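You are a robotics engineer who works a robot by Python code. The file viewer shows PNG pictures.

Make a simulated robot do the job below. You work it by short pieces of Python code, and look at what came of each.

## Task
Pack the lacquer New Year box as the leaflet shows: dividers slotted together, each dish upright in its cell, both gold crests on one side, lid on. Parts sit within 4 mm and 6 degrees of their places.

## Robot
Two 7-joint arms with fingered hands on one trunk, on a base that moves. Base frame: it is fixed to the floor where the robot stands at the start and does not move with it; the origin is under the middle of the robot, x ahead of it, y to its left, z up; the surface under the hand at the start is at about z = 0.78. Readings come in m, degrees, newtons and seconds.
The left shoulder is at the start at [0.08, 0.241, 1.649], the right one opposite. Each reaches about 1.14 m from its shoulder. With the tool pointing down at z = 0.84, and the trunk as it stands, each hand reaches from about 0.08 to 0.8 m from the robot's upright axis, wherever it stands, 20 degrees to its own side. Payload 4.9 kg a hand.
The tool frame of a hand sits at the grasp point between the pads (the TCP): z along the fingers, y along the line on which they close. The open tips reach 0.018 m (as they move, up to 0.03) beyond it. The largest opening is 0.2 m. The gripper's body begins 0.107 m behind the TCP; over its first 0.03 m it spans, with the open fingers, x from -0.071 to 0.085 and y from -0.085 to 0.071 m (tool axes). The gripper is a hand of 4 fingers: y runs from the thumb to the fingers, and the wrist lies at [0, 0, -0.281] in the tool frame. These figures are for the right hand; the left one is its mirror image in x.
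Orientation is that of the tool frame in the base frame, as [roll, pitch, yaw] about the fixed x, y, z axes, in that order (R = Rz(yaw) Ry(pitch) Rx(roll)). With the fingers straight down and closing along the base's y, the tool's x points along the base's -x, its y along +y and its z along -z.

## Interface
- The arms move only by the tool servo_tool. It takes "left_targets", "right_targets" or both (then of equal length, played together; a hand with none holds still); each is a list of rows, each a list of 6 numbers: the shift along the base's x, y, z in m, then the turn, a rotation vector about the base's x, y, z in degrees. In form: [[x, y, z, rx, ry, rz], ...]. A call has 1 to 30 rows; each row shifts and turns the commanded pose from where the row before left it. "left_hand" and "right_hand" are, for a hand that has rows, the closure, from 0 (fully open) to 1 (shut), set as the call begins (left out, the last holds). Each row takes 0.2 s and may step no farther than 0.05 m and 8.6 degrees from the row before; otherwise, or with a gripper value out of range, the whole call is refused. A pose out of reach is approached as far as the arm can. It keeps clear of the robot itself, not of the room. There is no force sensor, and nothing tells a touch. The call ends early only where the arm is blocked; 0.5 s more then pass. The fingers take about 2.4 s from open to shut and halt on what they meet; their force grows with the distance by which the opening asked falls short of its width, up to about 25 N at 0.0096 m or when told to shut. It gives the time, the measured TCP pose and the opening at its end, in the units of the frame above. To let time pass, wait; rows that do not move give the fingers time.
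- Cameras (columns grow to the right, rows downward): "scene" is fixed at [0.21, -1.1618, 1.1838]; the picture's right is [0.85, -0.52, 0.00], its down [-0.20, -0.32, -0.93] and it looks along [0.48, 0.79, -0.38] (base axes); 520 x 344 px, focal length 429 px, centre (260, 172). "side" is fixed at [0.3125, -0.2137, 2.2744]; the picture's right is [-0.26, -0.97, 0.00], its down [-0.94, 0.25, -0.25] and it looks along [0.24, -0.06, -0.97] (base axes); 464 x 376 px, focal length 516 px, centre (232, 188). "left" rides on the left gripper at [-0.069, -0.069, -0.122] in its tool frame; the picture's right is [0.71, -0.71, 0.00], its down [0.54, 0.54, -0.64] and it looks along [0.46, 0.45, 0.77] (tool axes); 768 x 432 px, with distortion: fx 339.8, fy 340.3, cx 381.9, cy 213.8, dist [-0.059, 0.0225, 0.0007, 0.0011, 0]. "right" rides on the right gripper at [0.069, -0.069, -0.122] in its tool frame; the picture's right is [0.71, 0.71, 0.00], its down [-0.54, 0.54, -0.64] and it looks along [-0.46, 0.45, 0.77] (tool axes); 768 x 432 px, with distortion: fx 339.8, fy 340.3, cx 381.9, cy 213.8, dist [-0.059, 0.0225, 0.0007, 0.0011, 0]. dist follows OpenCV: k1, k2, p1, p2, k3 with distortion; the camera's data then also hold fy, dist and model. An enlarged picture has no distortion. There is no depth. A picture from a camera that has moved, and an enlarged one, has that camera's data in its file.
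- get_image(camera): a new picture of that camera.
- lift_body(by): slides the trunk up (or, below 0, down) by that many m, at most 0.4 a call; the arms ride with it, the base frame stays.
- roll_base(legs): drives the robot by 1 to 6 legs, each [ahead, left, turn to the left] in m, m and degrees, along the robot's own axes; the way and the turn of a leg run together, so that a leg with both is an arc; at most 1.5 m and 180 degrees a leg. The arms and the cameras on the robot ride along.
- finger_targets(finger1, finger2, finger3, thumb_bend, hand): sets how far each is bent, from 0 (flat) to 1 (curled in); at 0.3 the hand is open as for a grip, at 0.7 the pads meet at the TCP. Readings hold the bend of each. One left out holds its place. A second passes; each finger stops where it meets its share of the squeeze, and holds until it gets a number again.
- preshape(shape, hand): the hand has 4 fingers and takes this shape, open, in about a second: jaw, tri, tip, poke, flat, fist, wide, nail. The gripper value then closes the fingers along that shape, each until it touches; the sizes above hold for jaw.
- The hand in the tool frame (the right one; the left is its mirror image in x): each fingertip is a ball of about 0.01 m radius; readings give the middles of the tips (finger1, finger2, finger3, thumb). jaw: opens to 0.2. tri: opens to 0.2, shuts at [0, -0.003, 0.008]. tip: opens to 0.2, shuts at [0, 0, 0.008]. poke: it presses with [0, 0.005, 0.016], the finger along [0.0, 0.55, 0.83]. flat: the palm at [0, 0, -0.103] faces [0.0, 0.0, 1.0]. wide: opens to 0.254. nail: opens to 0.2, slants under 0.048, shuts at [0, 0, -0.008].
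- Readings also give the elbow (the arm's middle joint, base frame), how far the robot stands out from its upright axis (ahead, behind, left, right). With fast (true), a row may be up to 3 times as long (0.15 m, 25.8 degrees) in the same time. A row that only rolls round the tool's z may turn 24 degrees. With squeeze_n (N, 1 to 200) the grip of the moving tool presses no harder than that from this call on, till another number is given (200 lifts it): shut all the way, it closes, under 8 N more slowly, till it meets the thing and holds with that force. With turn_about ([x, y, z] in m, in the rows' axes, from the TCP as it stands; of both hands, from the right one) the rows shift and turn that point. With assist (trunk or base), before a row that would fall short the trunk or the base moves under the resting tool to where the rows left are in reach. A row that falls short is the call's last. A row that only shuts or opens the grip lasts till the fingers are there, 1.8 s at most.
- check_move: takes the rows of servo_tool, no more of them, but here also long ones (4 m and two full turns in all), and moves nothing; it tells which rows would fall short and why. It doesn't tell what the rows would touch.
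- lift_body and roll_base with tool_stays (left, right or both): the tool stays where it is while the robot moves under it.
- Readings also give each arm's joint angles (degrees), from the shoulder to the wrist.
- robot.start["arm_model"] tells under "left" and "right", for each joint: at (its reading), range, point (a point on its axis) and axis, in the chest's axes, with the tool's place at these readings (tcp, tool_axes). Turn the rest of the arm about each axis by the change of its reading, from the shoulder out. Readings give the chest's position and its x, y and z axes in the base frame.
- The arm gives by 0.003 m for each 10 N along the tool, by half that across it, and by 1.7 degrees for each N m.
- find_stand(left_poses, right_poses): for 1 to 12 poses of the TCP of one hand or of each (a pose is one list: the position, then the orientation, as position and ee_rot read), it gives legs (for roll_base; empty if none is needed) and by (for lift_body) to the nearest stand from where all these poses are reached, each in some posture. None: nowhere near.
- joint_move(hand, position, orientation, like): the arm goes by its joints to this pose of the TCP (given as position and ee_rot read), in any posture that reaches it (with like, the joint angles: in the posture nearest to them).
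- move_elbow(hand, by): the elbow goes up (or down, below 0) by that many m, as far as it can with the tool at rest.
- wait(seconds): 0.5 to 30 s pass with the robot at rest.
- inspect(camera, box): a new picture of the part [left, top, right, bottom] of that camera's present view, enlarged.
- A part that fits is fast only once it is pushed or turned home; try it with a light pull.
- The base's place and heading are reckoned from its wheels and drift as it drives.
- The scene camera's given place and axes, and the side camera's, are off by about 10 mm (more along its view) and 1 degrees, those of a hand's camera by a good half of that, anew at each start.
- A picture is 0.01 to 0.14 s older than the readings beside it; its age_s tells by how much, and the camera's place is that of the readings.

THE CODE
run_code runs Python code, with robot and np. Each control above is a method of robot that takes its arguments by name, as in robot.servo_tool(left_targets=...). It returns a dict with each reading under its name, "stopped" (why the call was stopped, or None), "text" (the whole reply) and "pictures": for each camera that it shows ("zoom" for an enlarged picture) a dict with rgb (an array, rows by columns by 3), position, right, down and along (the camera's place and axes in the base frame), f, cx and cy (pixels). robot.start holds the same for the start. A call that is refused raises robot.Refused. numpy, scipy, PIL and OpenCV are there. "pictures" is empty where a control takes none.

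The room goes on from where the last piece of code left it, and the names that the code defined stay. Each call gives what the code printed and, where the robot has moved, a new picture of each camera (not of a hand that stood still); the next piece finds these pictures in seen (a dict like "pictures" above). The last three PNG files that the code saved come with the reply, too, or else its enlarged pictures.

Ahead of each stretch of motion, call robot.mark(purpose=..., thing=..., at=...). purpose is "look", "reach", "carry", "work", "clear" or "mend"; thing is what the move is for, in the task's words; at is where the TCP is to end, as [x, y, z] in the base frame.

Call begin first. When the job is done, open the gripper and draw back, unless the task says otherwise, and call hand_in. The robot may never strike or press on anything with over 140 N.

Request:
begin()

```text
The code runs in /workdir/runs/start0.
time: 0.0
left_position: [0.4962, 0.0195, 1.0394]
left_ee_rot: [179.9, 0.0, -179.9]
left_opening: 0.2003
left_shape: jaw
left_bend: [0.3, 0.3, 0.3, 0.3]
left_fingertips: [[-0.1101, 0.0, 0.0078], [0.0004, 0.1092, 0.0089], [0.1104, 0.0008, 0.0086], [0.0006, -0.1103, 0.0089]]
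left_joint angles: [-20.8, 3.8, -7.6, 108.4, 0.5, -112.0, 118.5]
left_elbow: [0.1433, 0.2125, 1.2063]
right_position: [0.5033, -0.4542, 1.0605]
right_ee_rot: [179.9, -0.1, 180.0]
right_opening: 0.2
right_shape: jaw
right_bend: [0.3, 0.3, 0.3, 0.3]
right_fingertips: [[0.1088, 0.0006, 0.0078], [0.0005, 0.1097, 0.0078], [-0.109, -0.0006, 0.0084], [0.0006, -0.1101, 0.0084]]
right_joint angles: [22.7, 4.8, 4.3, 110.1, -0.4, -114.8, -117.1]
right_elbow: [0.1507, -0.2738, 1.2076]
trunk travel left (down, up): [-0.667, 0.173]
robot x, y, heading: [0.0003, -0.0048, 0.0]
stands out: [0.624, 0.3, 0.34, 0.575]
chest position: [0.0055, -0.0022, 1.6487]
chest axes: [[1.0, 0.0, -0.0028], [0.0, 1.0, 0.0011], [0.0028, -0.0011, 1.0]]
at 0 s; pictures: scene, right, left, side
```

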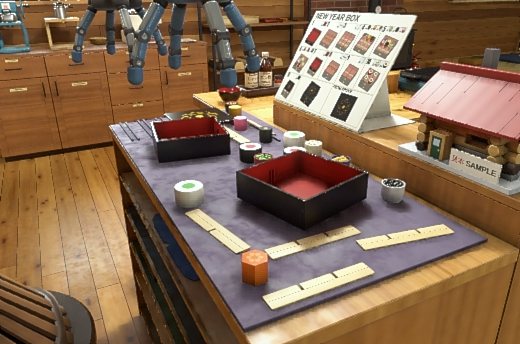

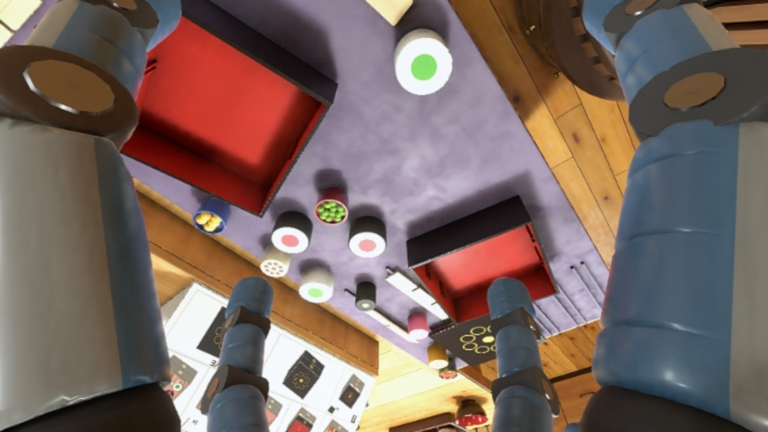

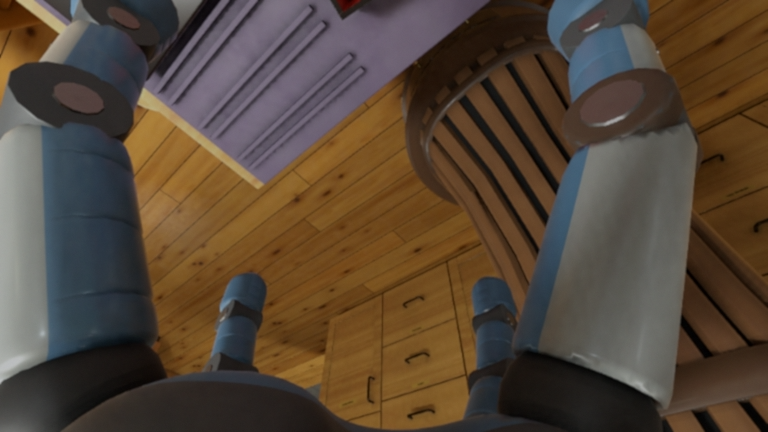

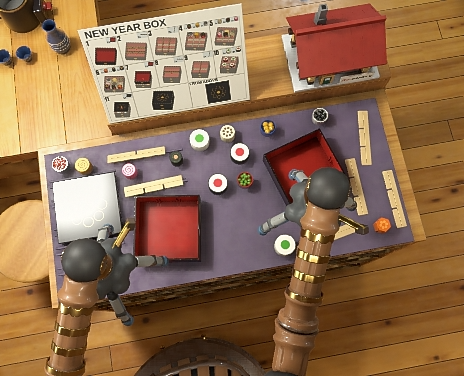

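```python
from PIL import Image
import cv2
def zoom(cam, box, name=None):
    r = robot.inspect(camera=cam, box=box)
    p = r['pictures']['zoom']
    if name: Image.fromarray(p['rgb']).save(name)
    return p
p=zoom('side',[76,0,256,126],'z1.png')
print({k:v for k,v in p.items() if k!='rgb'}, p['rgb'].shape)
p=zoom('scene',[270,5,425,135],'z2.png')
print(robot.start.keys())
print(robot.start['text'] if 'text' in robot.start else '')
```

```text
{'position': array([ 0.3125, -0.2137,  2.2744]), 'right': array([-0.2594, -0.9658,  0.    ]), 'down': array([-0.9356,  0.2513, -0.2478]), 'along': array([ 0.2393, -0.0643, -0.9688]), 'f': 1331.5, 'cx': 402.1, 'cy': 484.6, 'age_s': 0.085} (376, 464, 3)
dict_keys(['stopped', 'text', 'time', 'left_position', 'left_ee_rot', 'left_opening', 'left_shape', 'left_bend', 'left_fingertips', 'left_joint angles', 'left_elbow', 'right_position', 'right_ee_rot', 'right_opening', 'right_shape', 'right_bend', 'right_fingertips', 'right_joint angles', 'right_elbow', 'trunk travel left (down, up)', 'robot x, y, heading', 'stands out', 'chest position', 'chest axes', 'pictures', 'arm_model'])
time: 0.0
left_position: [0.4962, 0.0195, 1.0394]
left_ee_rot: [179.9, 0.0, -179.9]
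left_opening: 0.2003
left_shape: jaw
left_bend: [0.3, 0.3, 0.3, 0.3]
left_fingertips: [[-0.1101, 0.0, 0.0078], [0.0004, 0.1092, 0.0089], [0.1104, 0.0008, 0.0086], [0.0006, -0.1103, 0.0089]]
left_joint angles: [-20.8, 3.8, -7.6, 108.4, 0.5, -112.0, 118.5]
left_elbow: [0.1433, 0.2125, 1.2063]
right_position: [0.5033, -0.4542, 1.0605]
right_ee_rot: [179.9, -0.1, 180.0]
right_opening: 0.2
right_shape: jaw
right_bend: [0.3, 0.3, 0.3, 0.3]
right_fingertips: [[0.1088, 0.0006, 0.0078], [0.0005, 0.1097, 0.0078], [-0.109, -0.0006, 0.0084], [0.0006, -0.1101, 0.0084]]
right_joint angles: [22.7, 4.8, 4.3, 110.1, -0.4, -114.8, -117.1]
right_elbow: [0.1507, -0.2738, 1.2076]
trunk travel left (down, up): [-0.667, 0.173]
robot x, y, heading: [0.0003, -0.0048, 0.0]
stands out: [0.624, 0.3, 0.34, 0.575]
chest position: [0.0055, -0.0022, 1.6487]
chest axes: [[1.0, 0.0, -0.0028], [0.0, 1.0, 0.0011], [0.0028, -0.0011, 1.0]]
at 0 s; pictures: z1.png, z2.png
```

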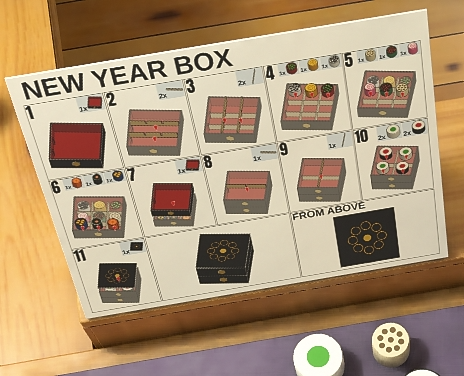

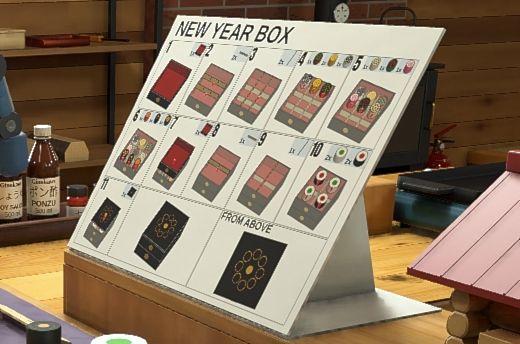

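```python
def zz(cam, box, s=2):
    p=zoom(cam,box)
    im=Image.fromarray(p['rgb'])
    return im.resize((im.width*s,im.height*s),Image.LANCZOS)
zz('side',[82,25,159,87]).save('z1.png')
zz('side',[172,12,249,74]).save('z2.png')
zz('side',[92,55,169,117]).save('z3.png')
```

```text
at 0 s; pictures: z1.png, z2.png, z3.png
```

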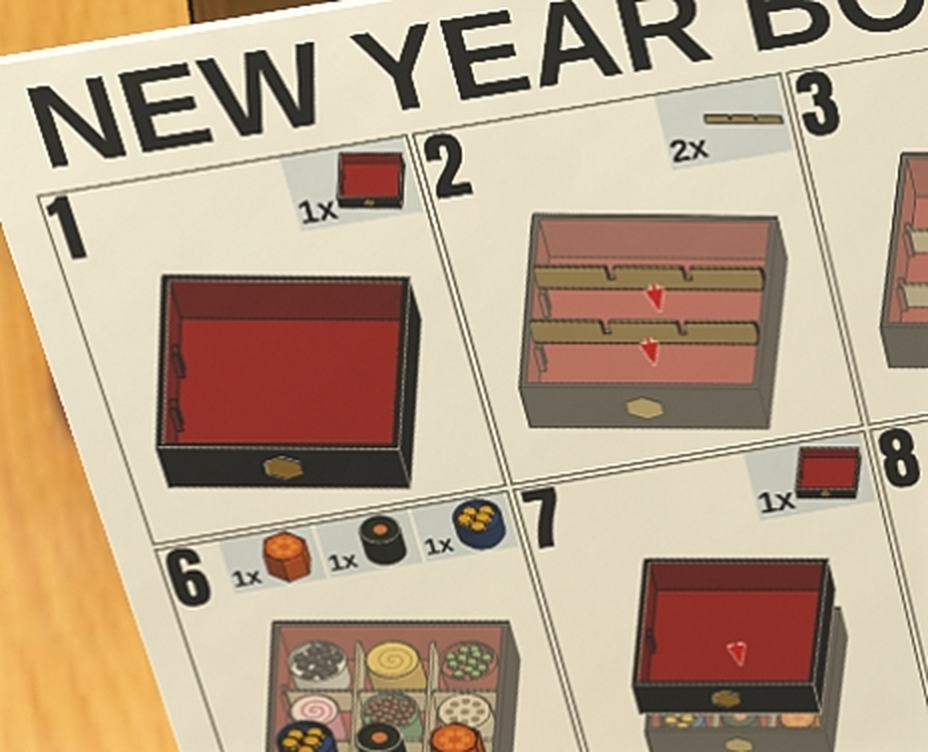

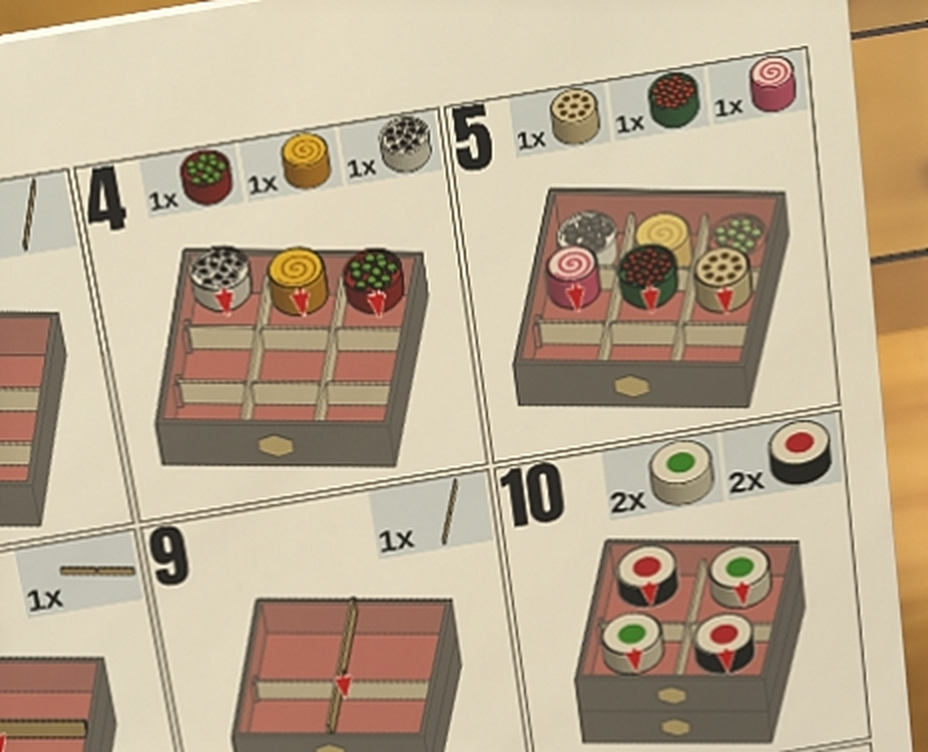

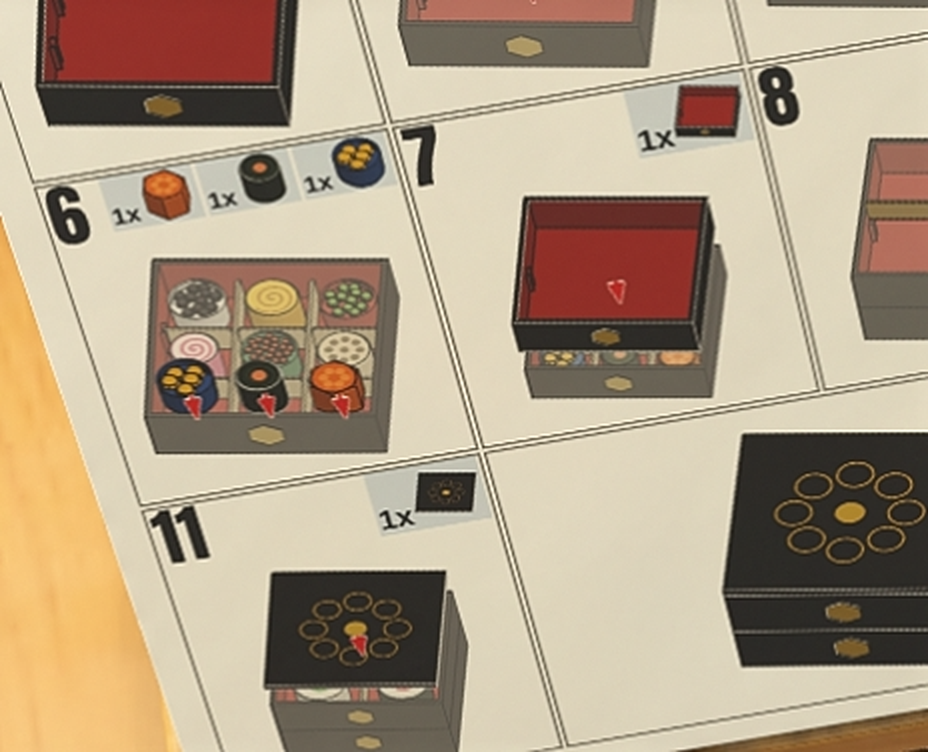

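```python
zz('side',[130,25,207,87]).save('z1.png')
zz('side',[135,55,240,120]).save('z2.png')
zz('side',[30,95,430,300],3).save('z3.png')
```

```text
at 0 s; pictures: z1.png, z2.png, z3.png
```

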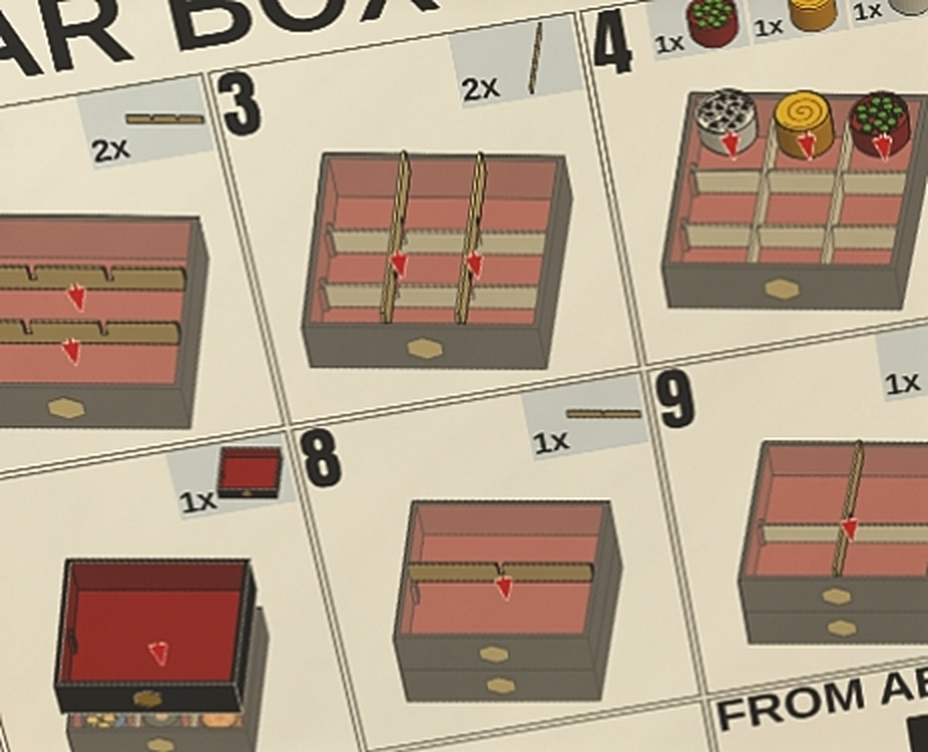

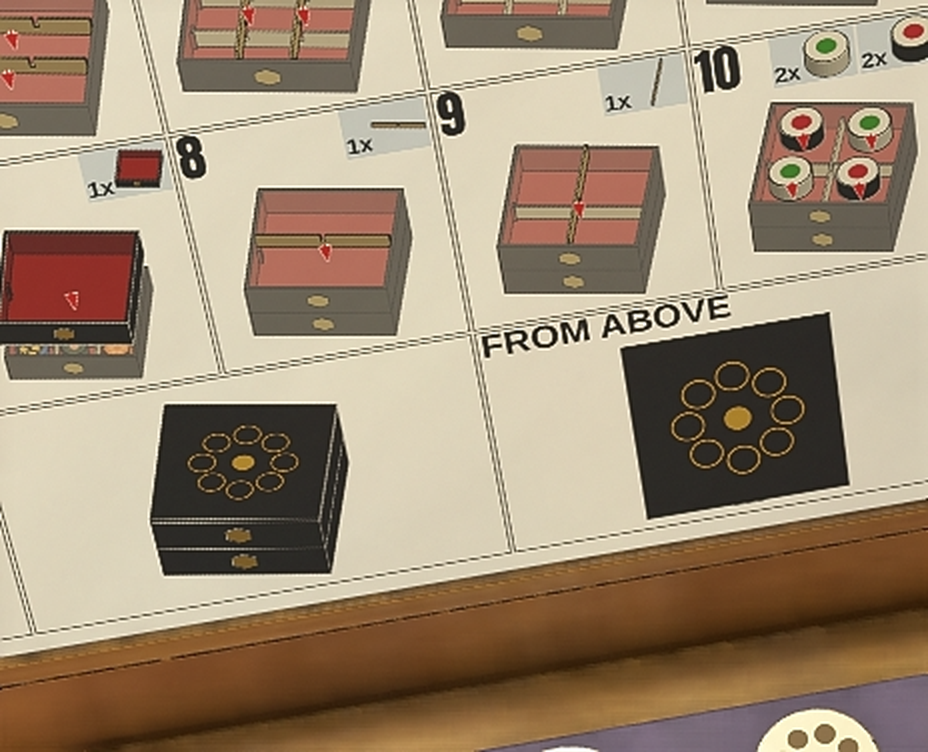

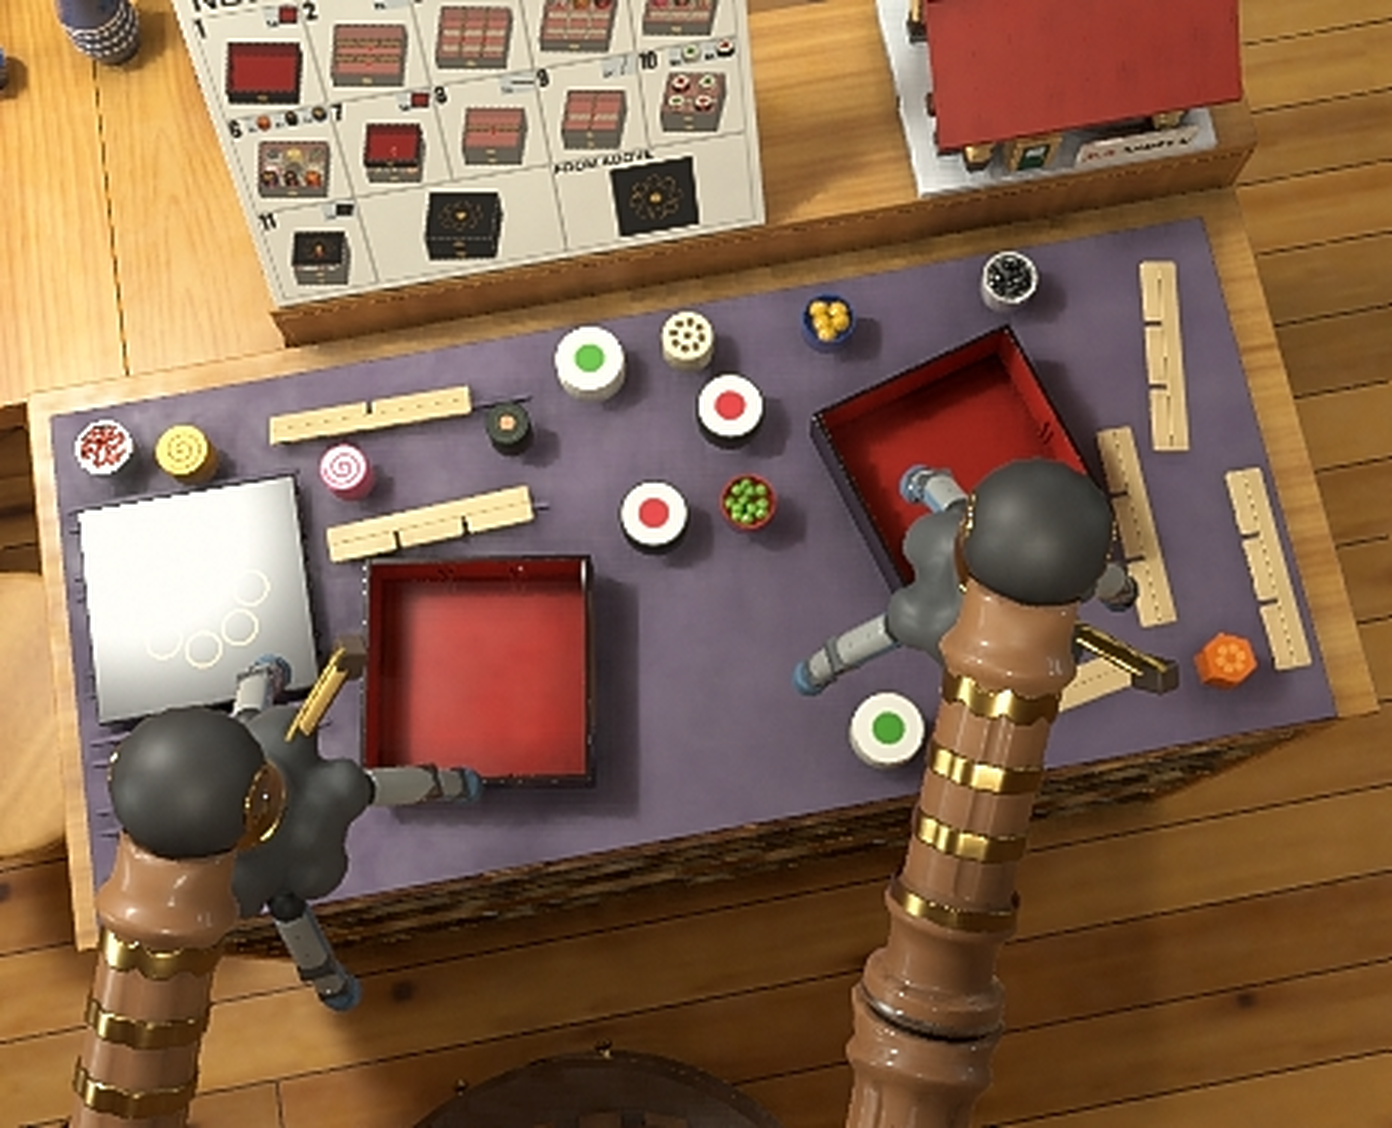

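```python
zz('side',[40,135,200,265]).save('z1.png')
zz('side',[160,105,320,235]).save('z2.png')
zz('side',[260,100,420,260]).save('z3.png')
```

```text
at 0 s; pictures: z1.png, z2.png, z3.png
```

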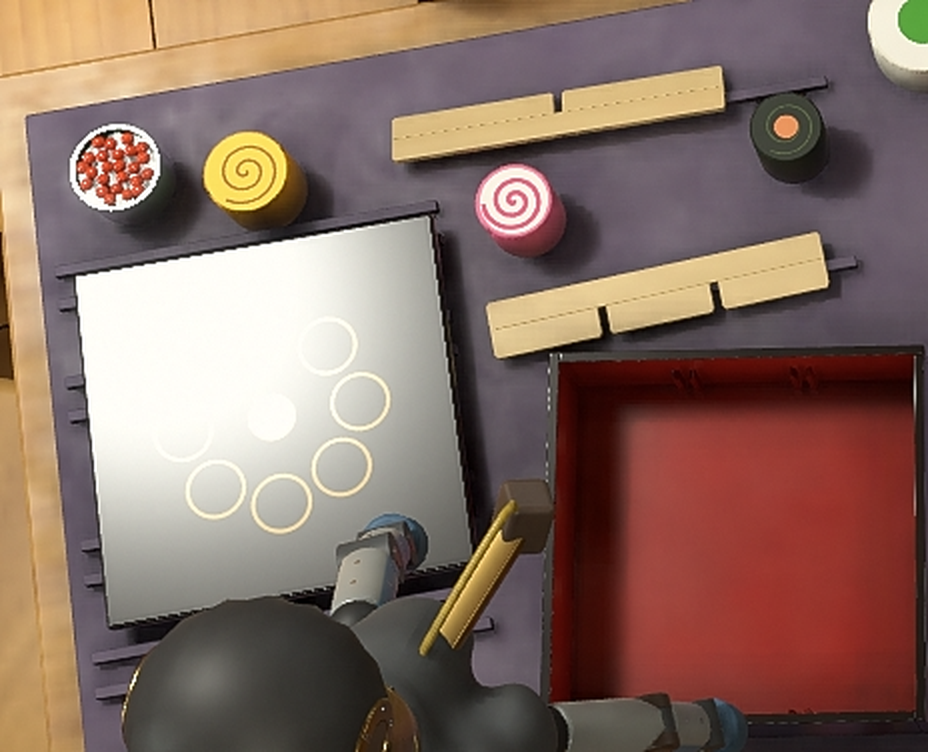

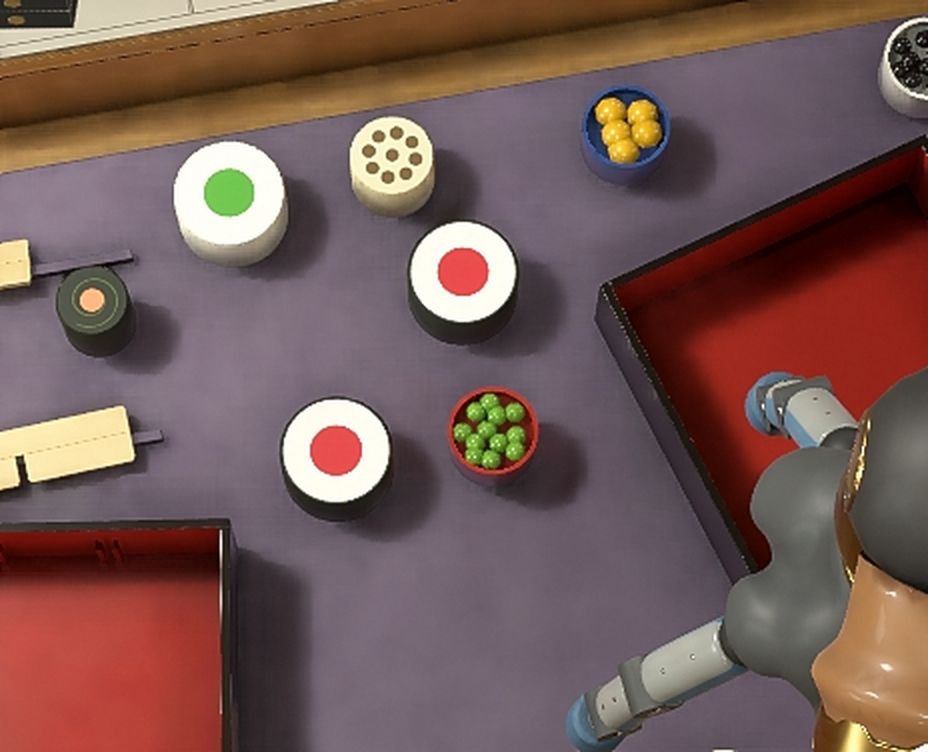

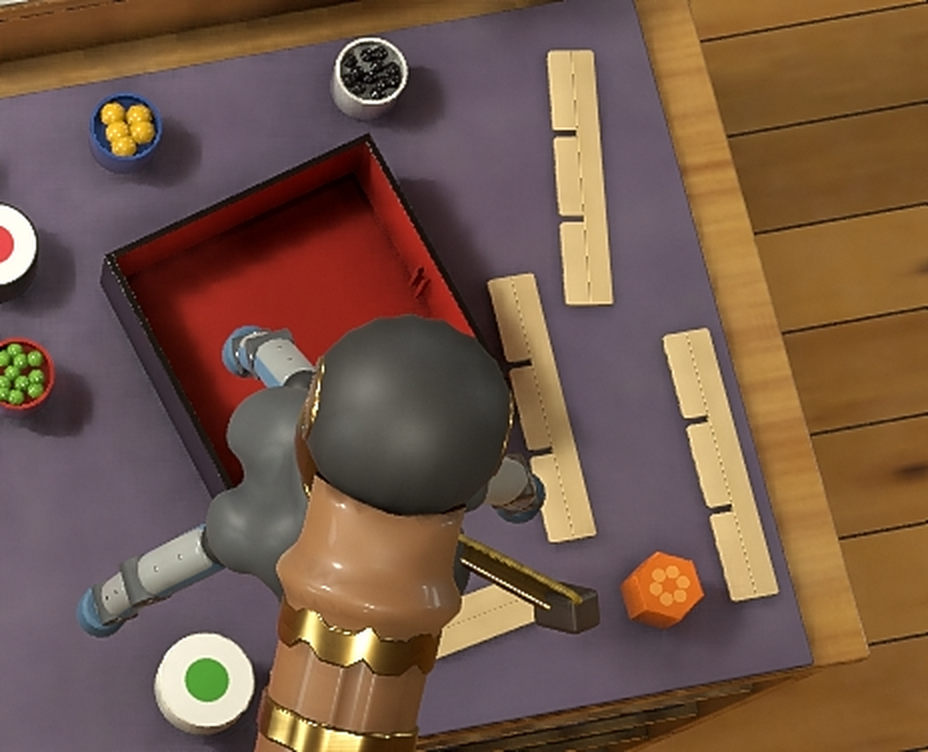

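```python
zz('scene',[110,85,290,205]).save('z1.png')
zz('scene',[220,115,420,247]).save('z2.png')
zz('scene',[170,190,460,330]).save('z3.png')
```

```text
at 0 s; pictures: z1.png, z2.png, z3.png
```

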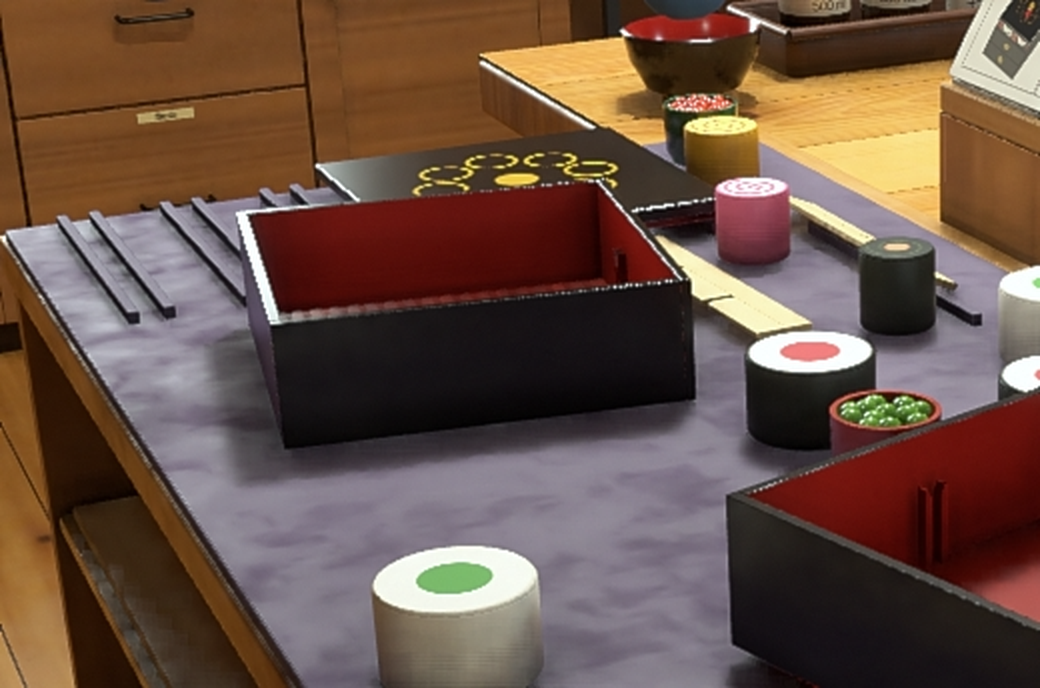

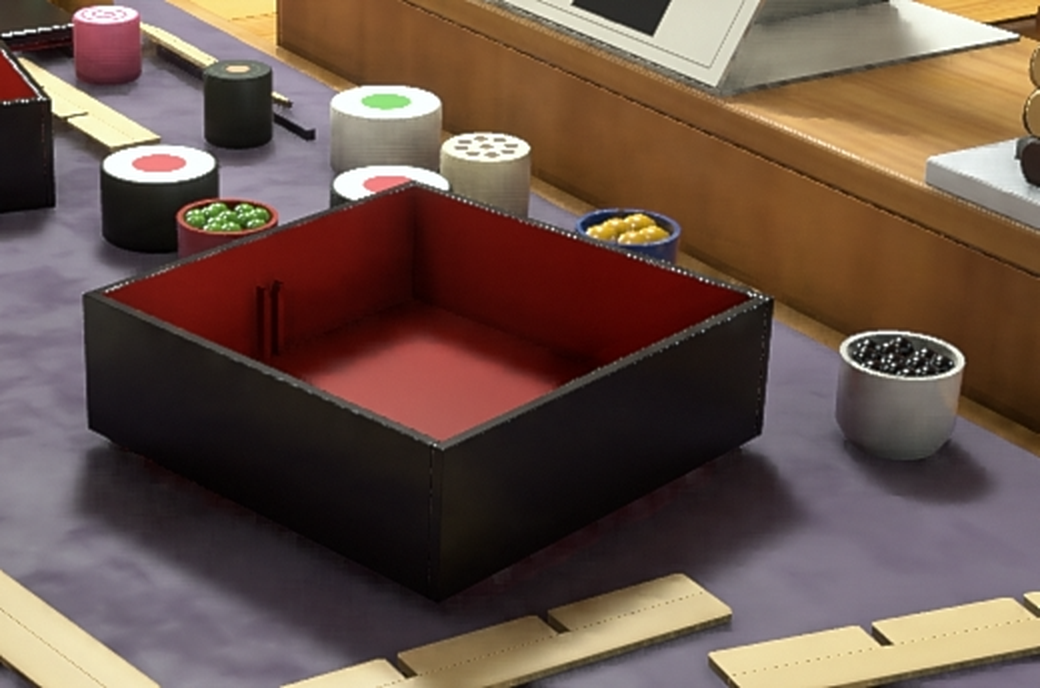

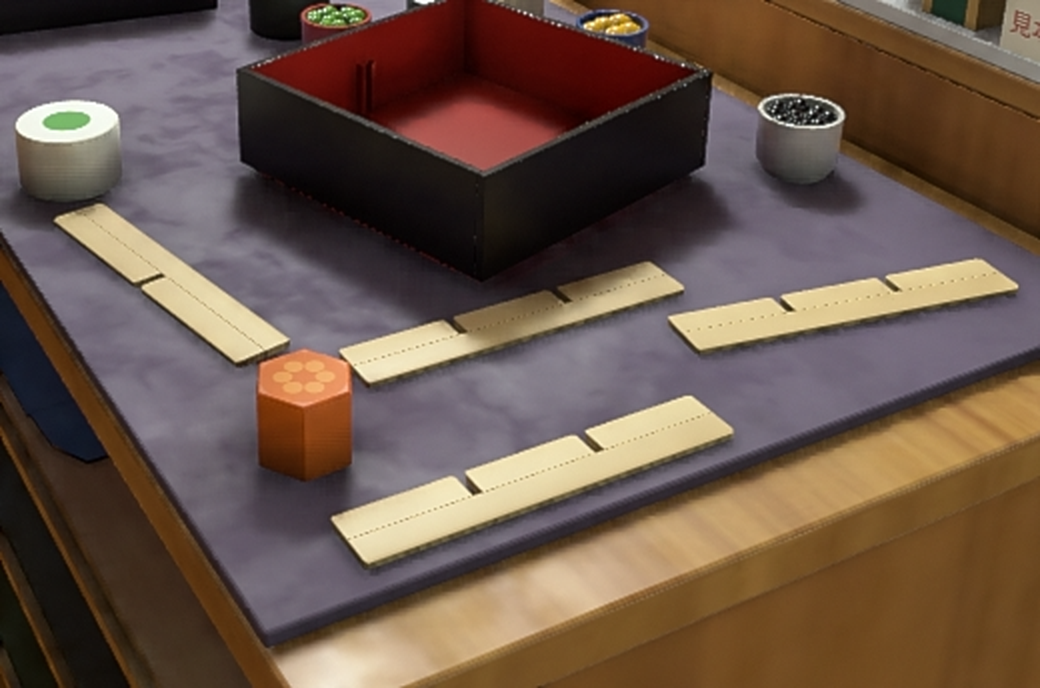

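```python
import time, json
print(json.dumps(robot.start['arm_model'],default=lambda o:np.array(o).tolist()))
for c,p in robot.start['pictures'].items(): print(c,{k:v for k,v in p.items() if k!='rgb'})
zz('right',[380,170,620,400],1).save('z1.png')
zz('right',[110,0,370,300],1).save('z2.png')
zz('left',[130,0,500,200],1).save('z3.png')
```

```text
{"left": {"at": [-20.76, 3.75, -7.6, 108.38, 0.48, -112.0, 118.53], "range": [[-107.0, 107.0], [-66.0, 124.0], [-147.0, 147.0], [2.0, 147.0], [-164.0, 164.0], [-115.0, 115.0], [-172.0, 172.0]], "point": [[0.0751, 0.2429, 0.1104], [0.0754, 0.2428, 0.0001], [0.084, 0.2396, -0.1338], [0.1404, 0.2123, -0.4433], [0.2617, 0.1467, -0.4315], [0.4899, 0.0226, -0.3251], [0.4902, 0.0225, -0.3951]], "axis": [[-0.0028, 0.0011, 1.0], [-0.3544, -0.9351, 0.0001], [-0.064, 0.0243, 0.9977], [-0.4747, -0.8801, -0.009], [-0.8128, 0.4423, -0.379], [-0.4776, -0.8786, -0.0012], [-0.0047, 0.0012, 1.0]], "slides": [false, false, false, false, false, false, false], "tcp": [0.4912, 0.0222, -0.6058], "tool_axes": [[-1.0, -0.0001, -0.0047], [-0.0001, 1.0, -0.0012], [0.0047, -0.0012, -1.0]]}, "right": {"at": [22.73, 4.81, 4.26, 110.12, -0.35, -114.83, -117.13], "range": [[-107.0, 107.0], [-66.0, 124.0], [-147.0, 147.0], [2.0, 147.0], [-164.0, 164.0], [-115.0, 115.0], [-172.0, 172.0]], "point": [[0.0751, -0.2389, 0.1109], [0.0754, -0.2391, 0.0006], [0.0861, -0.2436, -0.133], [0.148, -0.2728, -0.4413], [0.2702, -0.3351, -0.4228], [0.4964, -0.4512, -0.3037], [0.4967, -0.4512, -0.3737]], "axis": [[0.0028, -0.0011, -1.0], [-0.3865, -0.9223, 0.0], [0.0801, -0.0335, -0.9962], [-0.4537, -0.8912, -0.0065], [0.8058, -0.4133, 0.4241], [-0.456, -0.89, -0.0009], [0.0045, -0.0013, -1.0]], "slides": [false, false, false, false, false, false, false], "tcp": [0.4976, -0.4515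, -0.5844], "tool_axes": [[-1.0, -0.0001, -0.0045], [-0.0001, 1.0, -0.0013], [0.0045, -0.0013, -1.0]]}}
scene {'position': array([ 0.21  , -1.1618,  1.1838]), 'right': array([ 0.8545, -0.5195,  0.    ]), 'down': array([-0.197 , -0.3241, -0.9253]), 'along': array([ 0.4807,  0.7906, -0.3793]), 'f': 428.7, 'cx': 260.0, 'cy': 172.0, 'age_s': 0.064}
right {'position': array([ 0.435 , -0.523 ,  1.1825]), 'right': array([-0.7075,  0.7067,  0.0011]), 'down': array([0.5422, 0.5418, 0.6422]), 'along': array([ 0.4533,  0.455 , -0.7666]), 'f': 339.8, 'cx': 381.9, 'cy': 213.8, 'fy': 340.3, 'dist': array([-0.059 ,  0.0225,  0.0007,  0.0011,  0.    ]), 'model': 'radial', 'age_s': 0.033}
left {'position': array([ 0.5651, -0.0495,  1.164 ]), 'right': array([-7.058e-01, -7.084e-01,  5.000e-04]), 'down': array([-0.5417,  0.5402,  0.644 ]), 'along': array([-0.4563,  0.4543, -0.765 ]), 'f': 339.8, 'cx': 381.9, 'cy': 213.8, 'fy': 340.3, 'dist': array([-0.059 ,  0.0225,  0.0007,  0.0011,  0.    ]), 'model': 'radial', 'age_s': 0.054}
side {'position': array([ 0.3125, -0.2137,  2.2744]), 'right': array([-0.2594, -0.9658,  0.    ]), 'down': array([-0.9356,  0.2513, -0.2478]), 'along': array([ 0.2393, -0.0643, -0.9688]), 'f': 516.5, 'cx': 232.0, 'cy': 188.0, 'age_s': 0.085}
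at 0 s; pictures: z1.png, z2.png, z3.png
```

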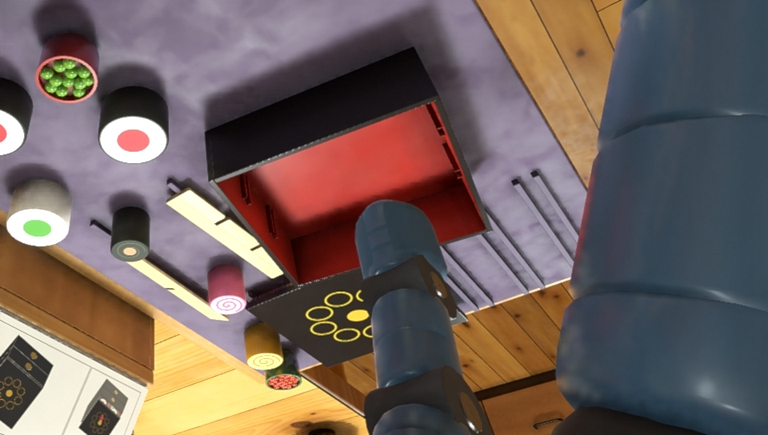

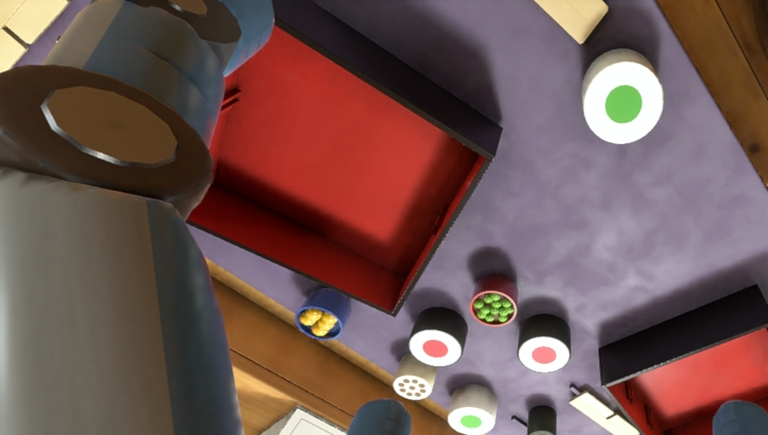

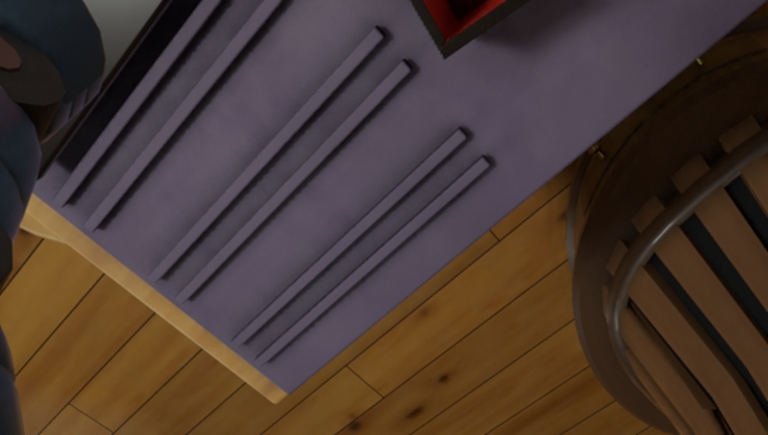

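```python
from scipy.spatial.transform import Rotation as Rot
from scipy.optimize import least_squares
from scipy import ndimage as ndi
from PIL import ImageDraw
np.set_printoptions(precision=4,suppress=True,linewidth=160)
ST=dict(robot.start)
def Rm(rpy): return Rot.from_euler('xyz',rpy,degrees=True).as_matrix()
def camR(p):
    R=np.array([p['right'],p['down'],p['along']]).T
    u,s,vt=np.linalg.svd(R); return u@vt
def nrm(p,uv):
    uv=np.atleast_2d(np.array(uv,float))
    if 'dist' in p and p.get('dist') is not None:
        K=np.array([[p['f'],0,p['cx']],[0,p.get('fy',p['f']),p['cy']],[0,0,1]])
        return cv2.undistortPoints(uv.reshape(-1,1,2),K,np.array(p['dist'])).reshape(-1,2)
    return (uv-[p['cx'],p['cy']])/p['f']
def onz0(p,uv,z):
    n=nrm(p,uv); d=np.c_[n,np.ones(len(n))]@camR(p).T
    t=(z-p['position'][2])/d[:,2]
    return p['position']+d*t[:,None]
def tile(ims,cols):
    w=max(i.width for i in ims);h=max(i.height for i in ims)
    rows=(len(ims)+cols-1)//cols
    o=Image.new('RGB',(w*cols,h*rows))
    for k,i in enumerate(ims): o.paste(i,((k%cols)*w,(k//cols)*h))
    return o
zz('side',[100,130,177,192]).save('z1.png')
zz('side',[115,165,192,227]).save('z2.png')
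zz('scene',[180,105,266,162]).save('z3.png')
```

```text
at 0 s; pictures: z1.png, z2.png, z3.png
```

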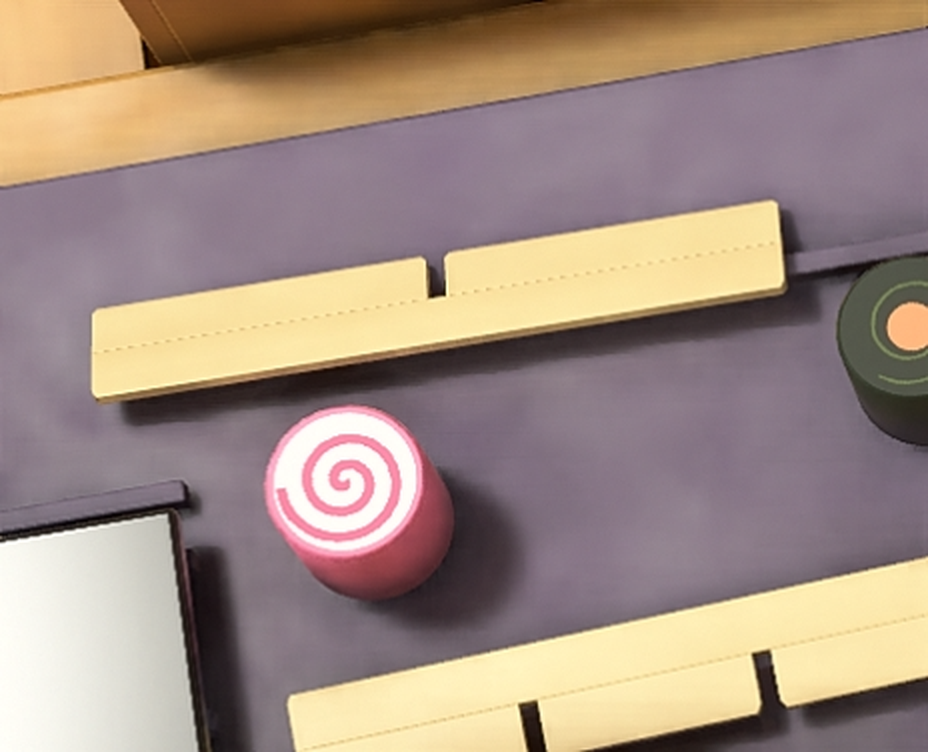

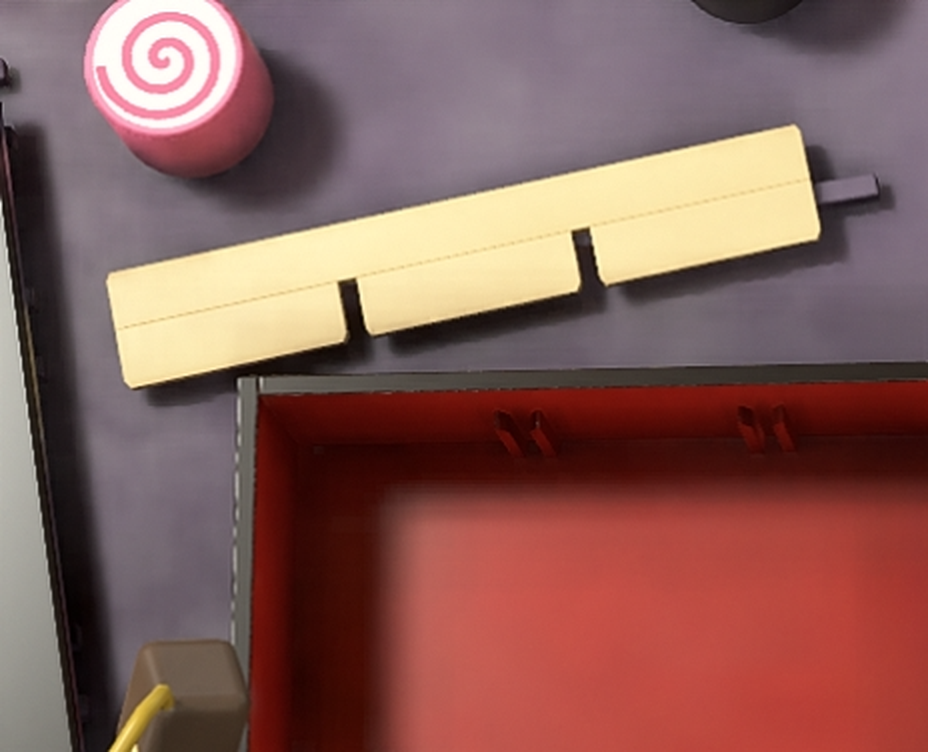

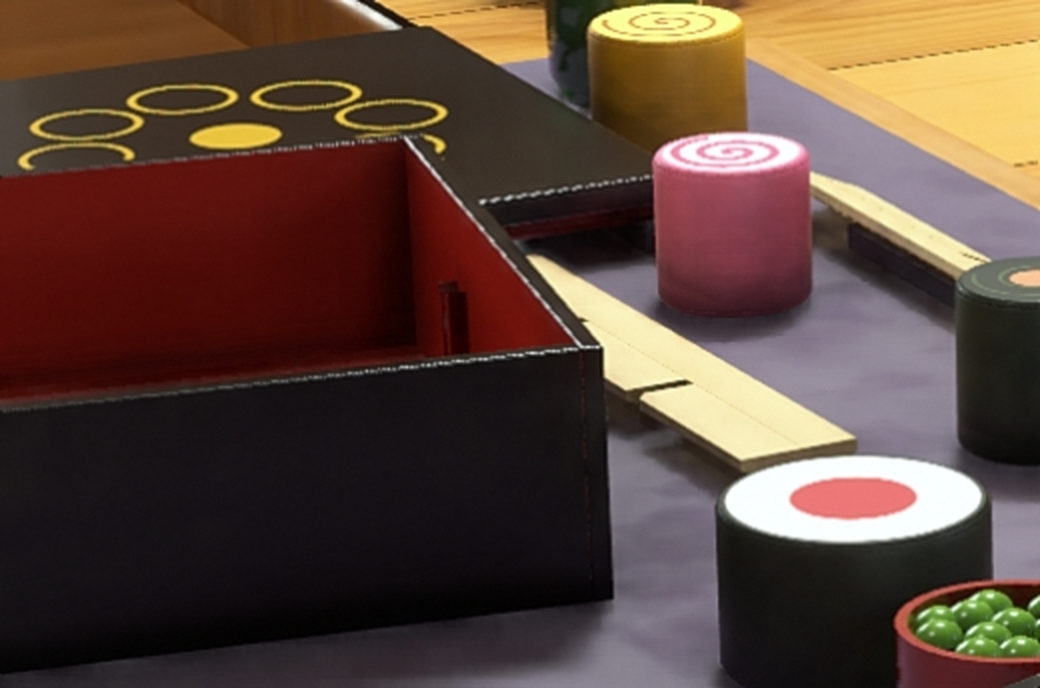

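```python
zz('side',[320,106,397,168]).save('z1.png')
zz('side',[335,155,425,230]).save('z2.png')
zz('scene',[250,250,380,316]).save('z3.png')
```

```text
at 0 s; pictures: z1.png, z2.png, z3.png
```

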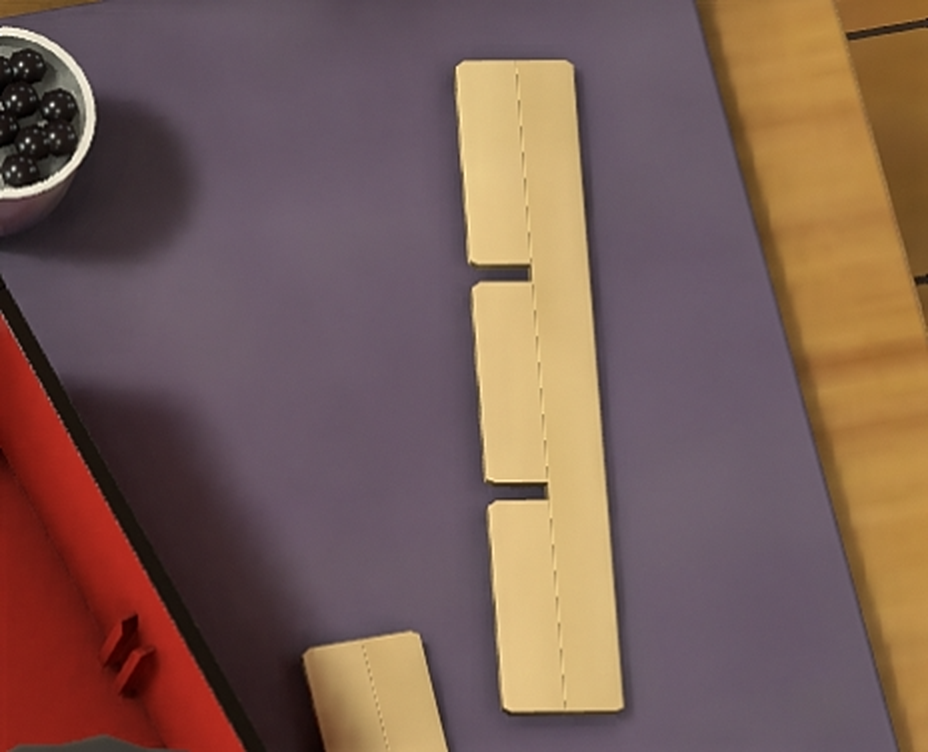

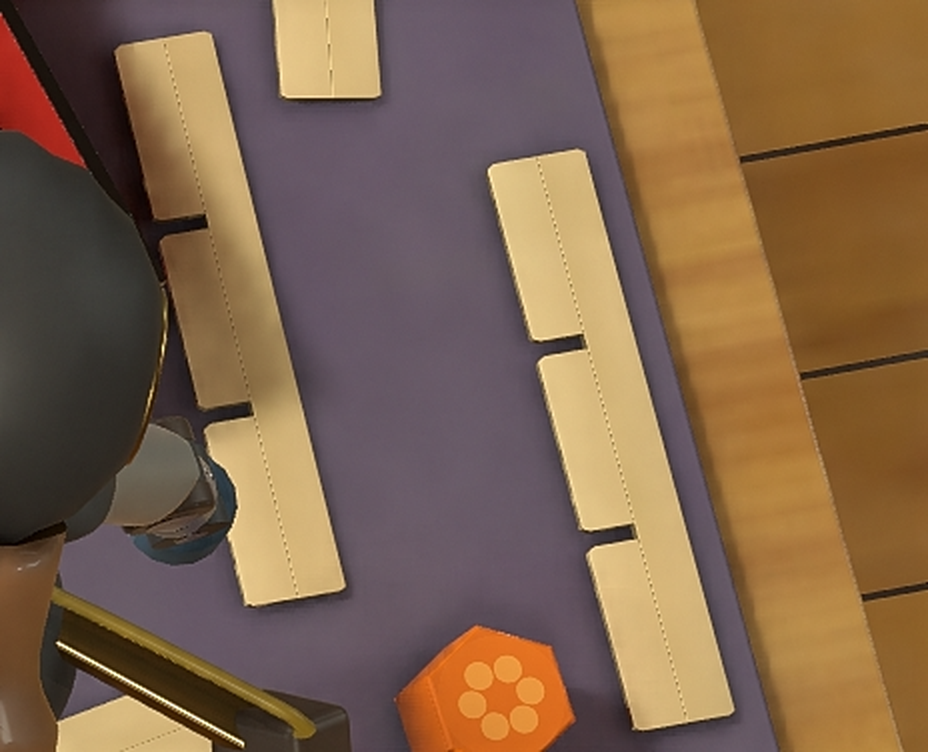

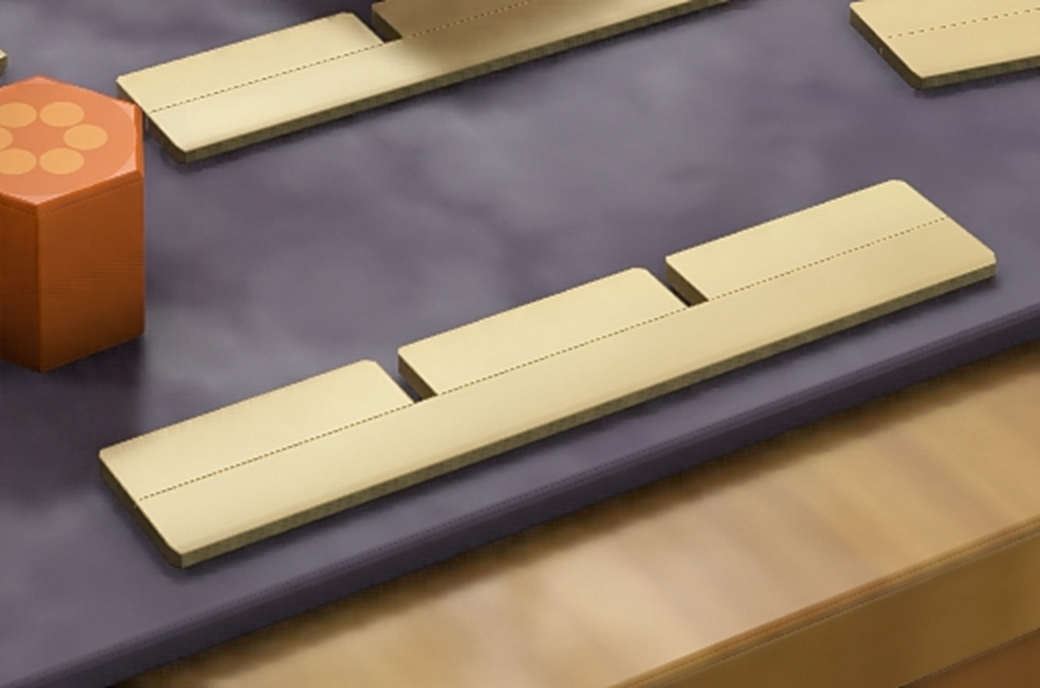

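```python
SZ={'side':(464,376),'scene':(520,344),'left':(768,432),'right':(768,432)}
NOM={c:dict(robot.start['pictures'][c]) for c in SZ}
def hires(cam,box,s=6):
    W,H=SZ[cam]; n=NOM[cam]
    x0,y0,x1,y1=box
    f=n['f']*s; cx=(n['cx']-x0)*s; cy=(n['cy']-y0)*s
    ow,oh=int((x1-x0)*s),int((y1-y0)*s)
    acc=np.zeros((oh,ow,3),np.float32); wt=np.zeros((oh,ow),np.float32)
    tw,th=W/s,H/s
    ov=0.85
    nx=max(1,int(np.ceil((x1-x0-tw)/(tw*ov)))+1); ny=max(1,int(np.ceil((y1-y0-th)/(th*ov)))+1)
    xs=np.linspace(x0,max(x0,x1-tw),nx); ys=np.linspace(y0,max(y0,y1-th),ny)
    for yy in ys:
        for xx in xs:
            xx=min(max(xx,0),W-tw); yy=min(max(yy,0),H-th)
            p=zoom(cam,[float(xx),float(yy),float(xx+tw),float(yy+th)])
            k=f/p['f']
            M=np.array([[k,0,cx-k*p['cx']+0.5*k-0.5],[0,k,cy-k*p['cy']+0.5*k-0.5]])
            w=np.minimum.outer(np.minimum(np.arange(H),np.arange(H)[::-1]),np.minimum(np.arange(W),np.arange(W)[::-1])).astype(np.float32)
            w=np.clip((w-1)/20,0,1)+1e-4
            a=cv2.warpAffine(p['rgb'].astype(np.float32),M,(ow,oh),flags=cv2.INTER_CUBIC,borderMode=cv2.BORDER_REPLICATE)
            w=cv2.warpAffine(w.astype(np.float32),M,(ow,oh))
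            acc+=a*w[...,None]; wt+=w
    rgb=np.clip(acc/np.maximum(wt,1e-6)[...,None],0,255).astype(np.uint8)
    return dict(rgb=rgb,f=f,cx=cx,cy=cy,position=p['position'],right=p['right'],down=p['down'],along=p['along'],cam=cam,st=dict((k,v) for k,v in ST.items() if k not in('pictures','arm_model','text')))
p=zoom('right',[600,300,728,372]); print({k:v for k,v in p.items() if k!='rgb'})
t=time.time()
S0=hires('side',[30,90,430,310],6); print(time.time()-t)
C0=hires('scene',[100,90,500,344],6)
R0=hires('right',[100,0,640,400],4)
L0=hires('left',[100,0,520,210],4)
print(time.time()-t)
Image.fromarray(S0['rgb']).resize((1200,660)).save('z1.png')
Image.fromarray(R0['rgb']).resize((1080,800)).save('z2.png')
Image.fromarray(C0['rgb']).resize((1200,762)).save('z3.png')
```

```text
{'position': array([ 0.435 , -0.523 ,  1.1825]), 'right': array([-0.7075,  0.7067,  0.0011]), 'down': array([0.5422, 0.5418, 0.6422]), 'along': array([ 0.4533,  0.455 , -0.7666]), 'f': 1924.8, 'cx': -1262.3, 'cy': -494.4, 'age_s': 0.033}
16.238511085510254
66.75868487358093
at 0 s; pictures: z1.png, z2.png, z3.png
```

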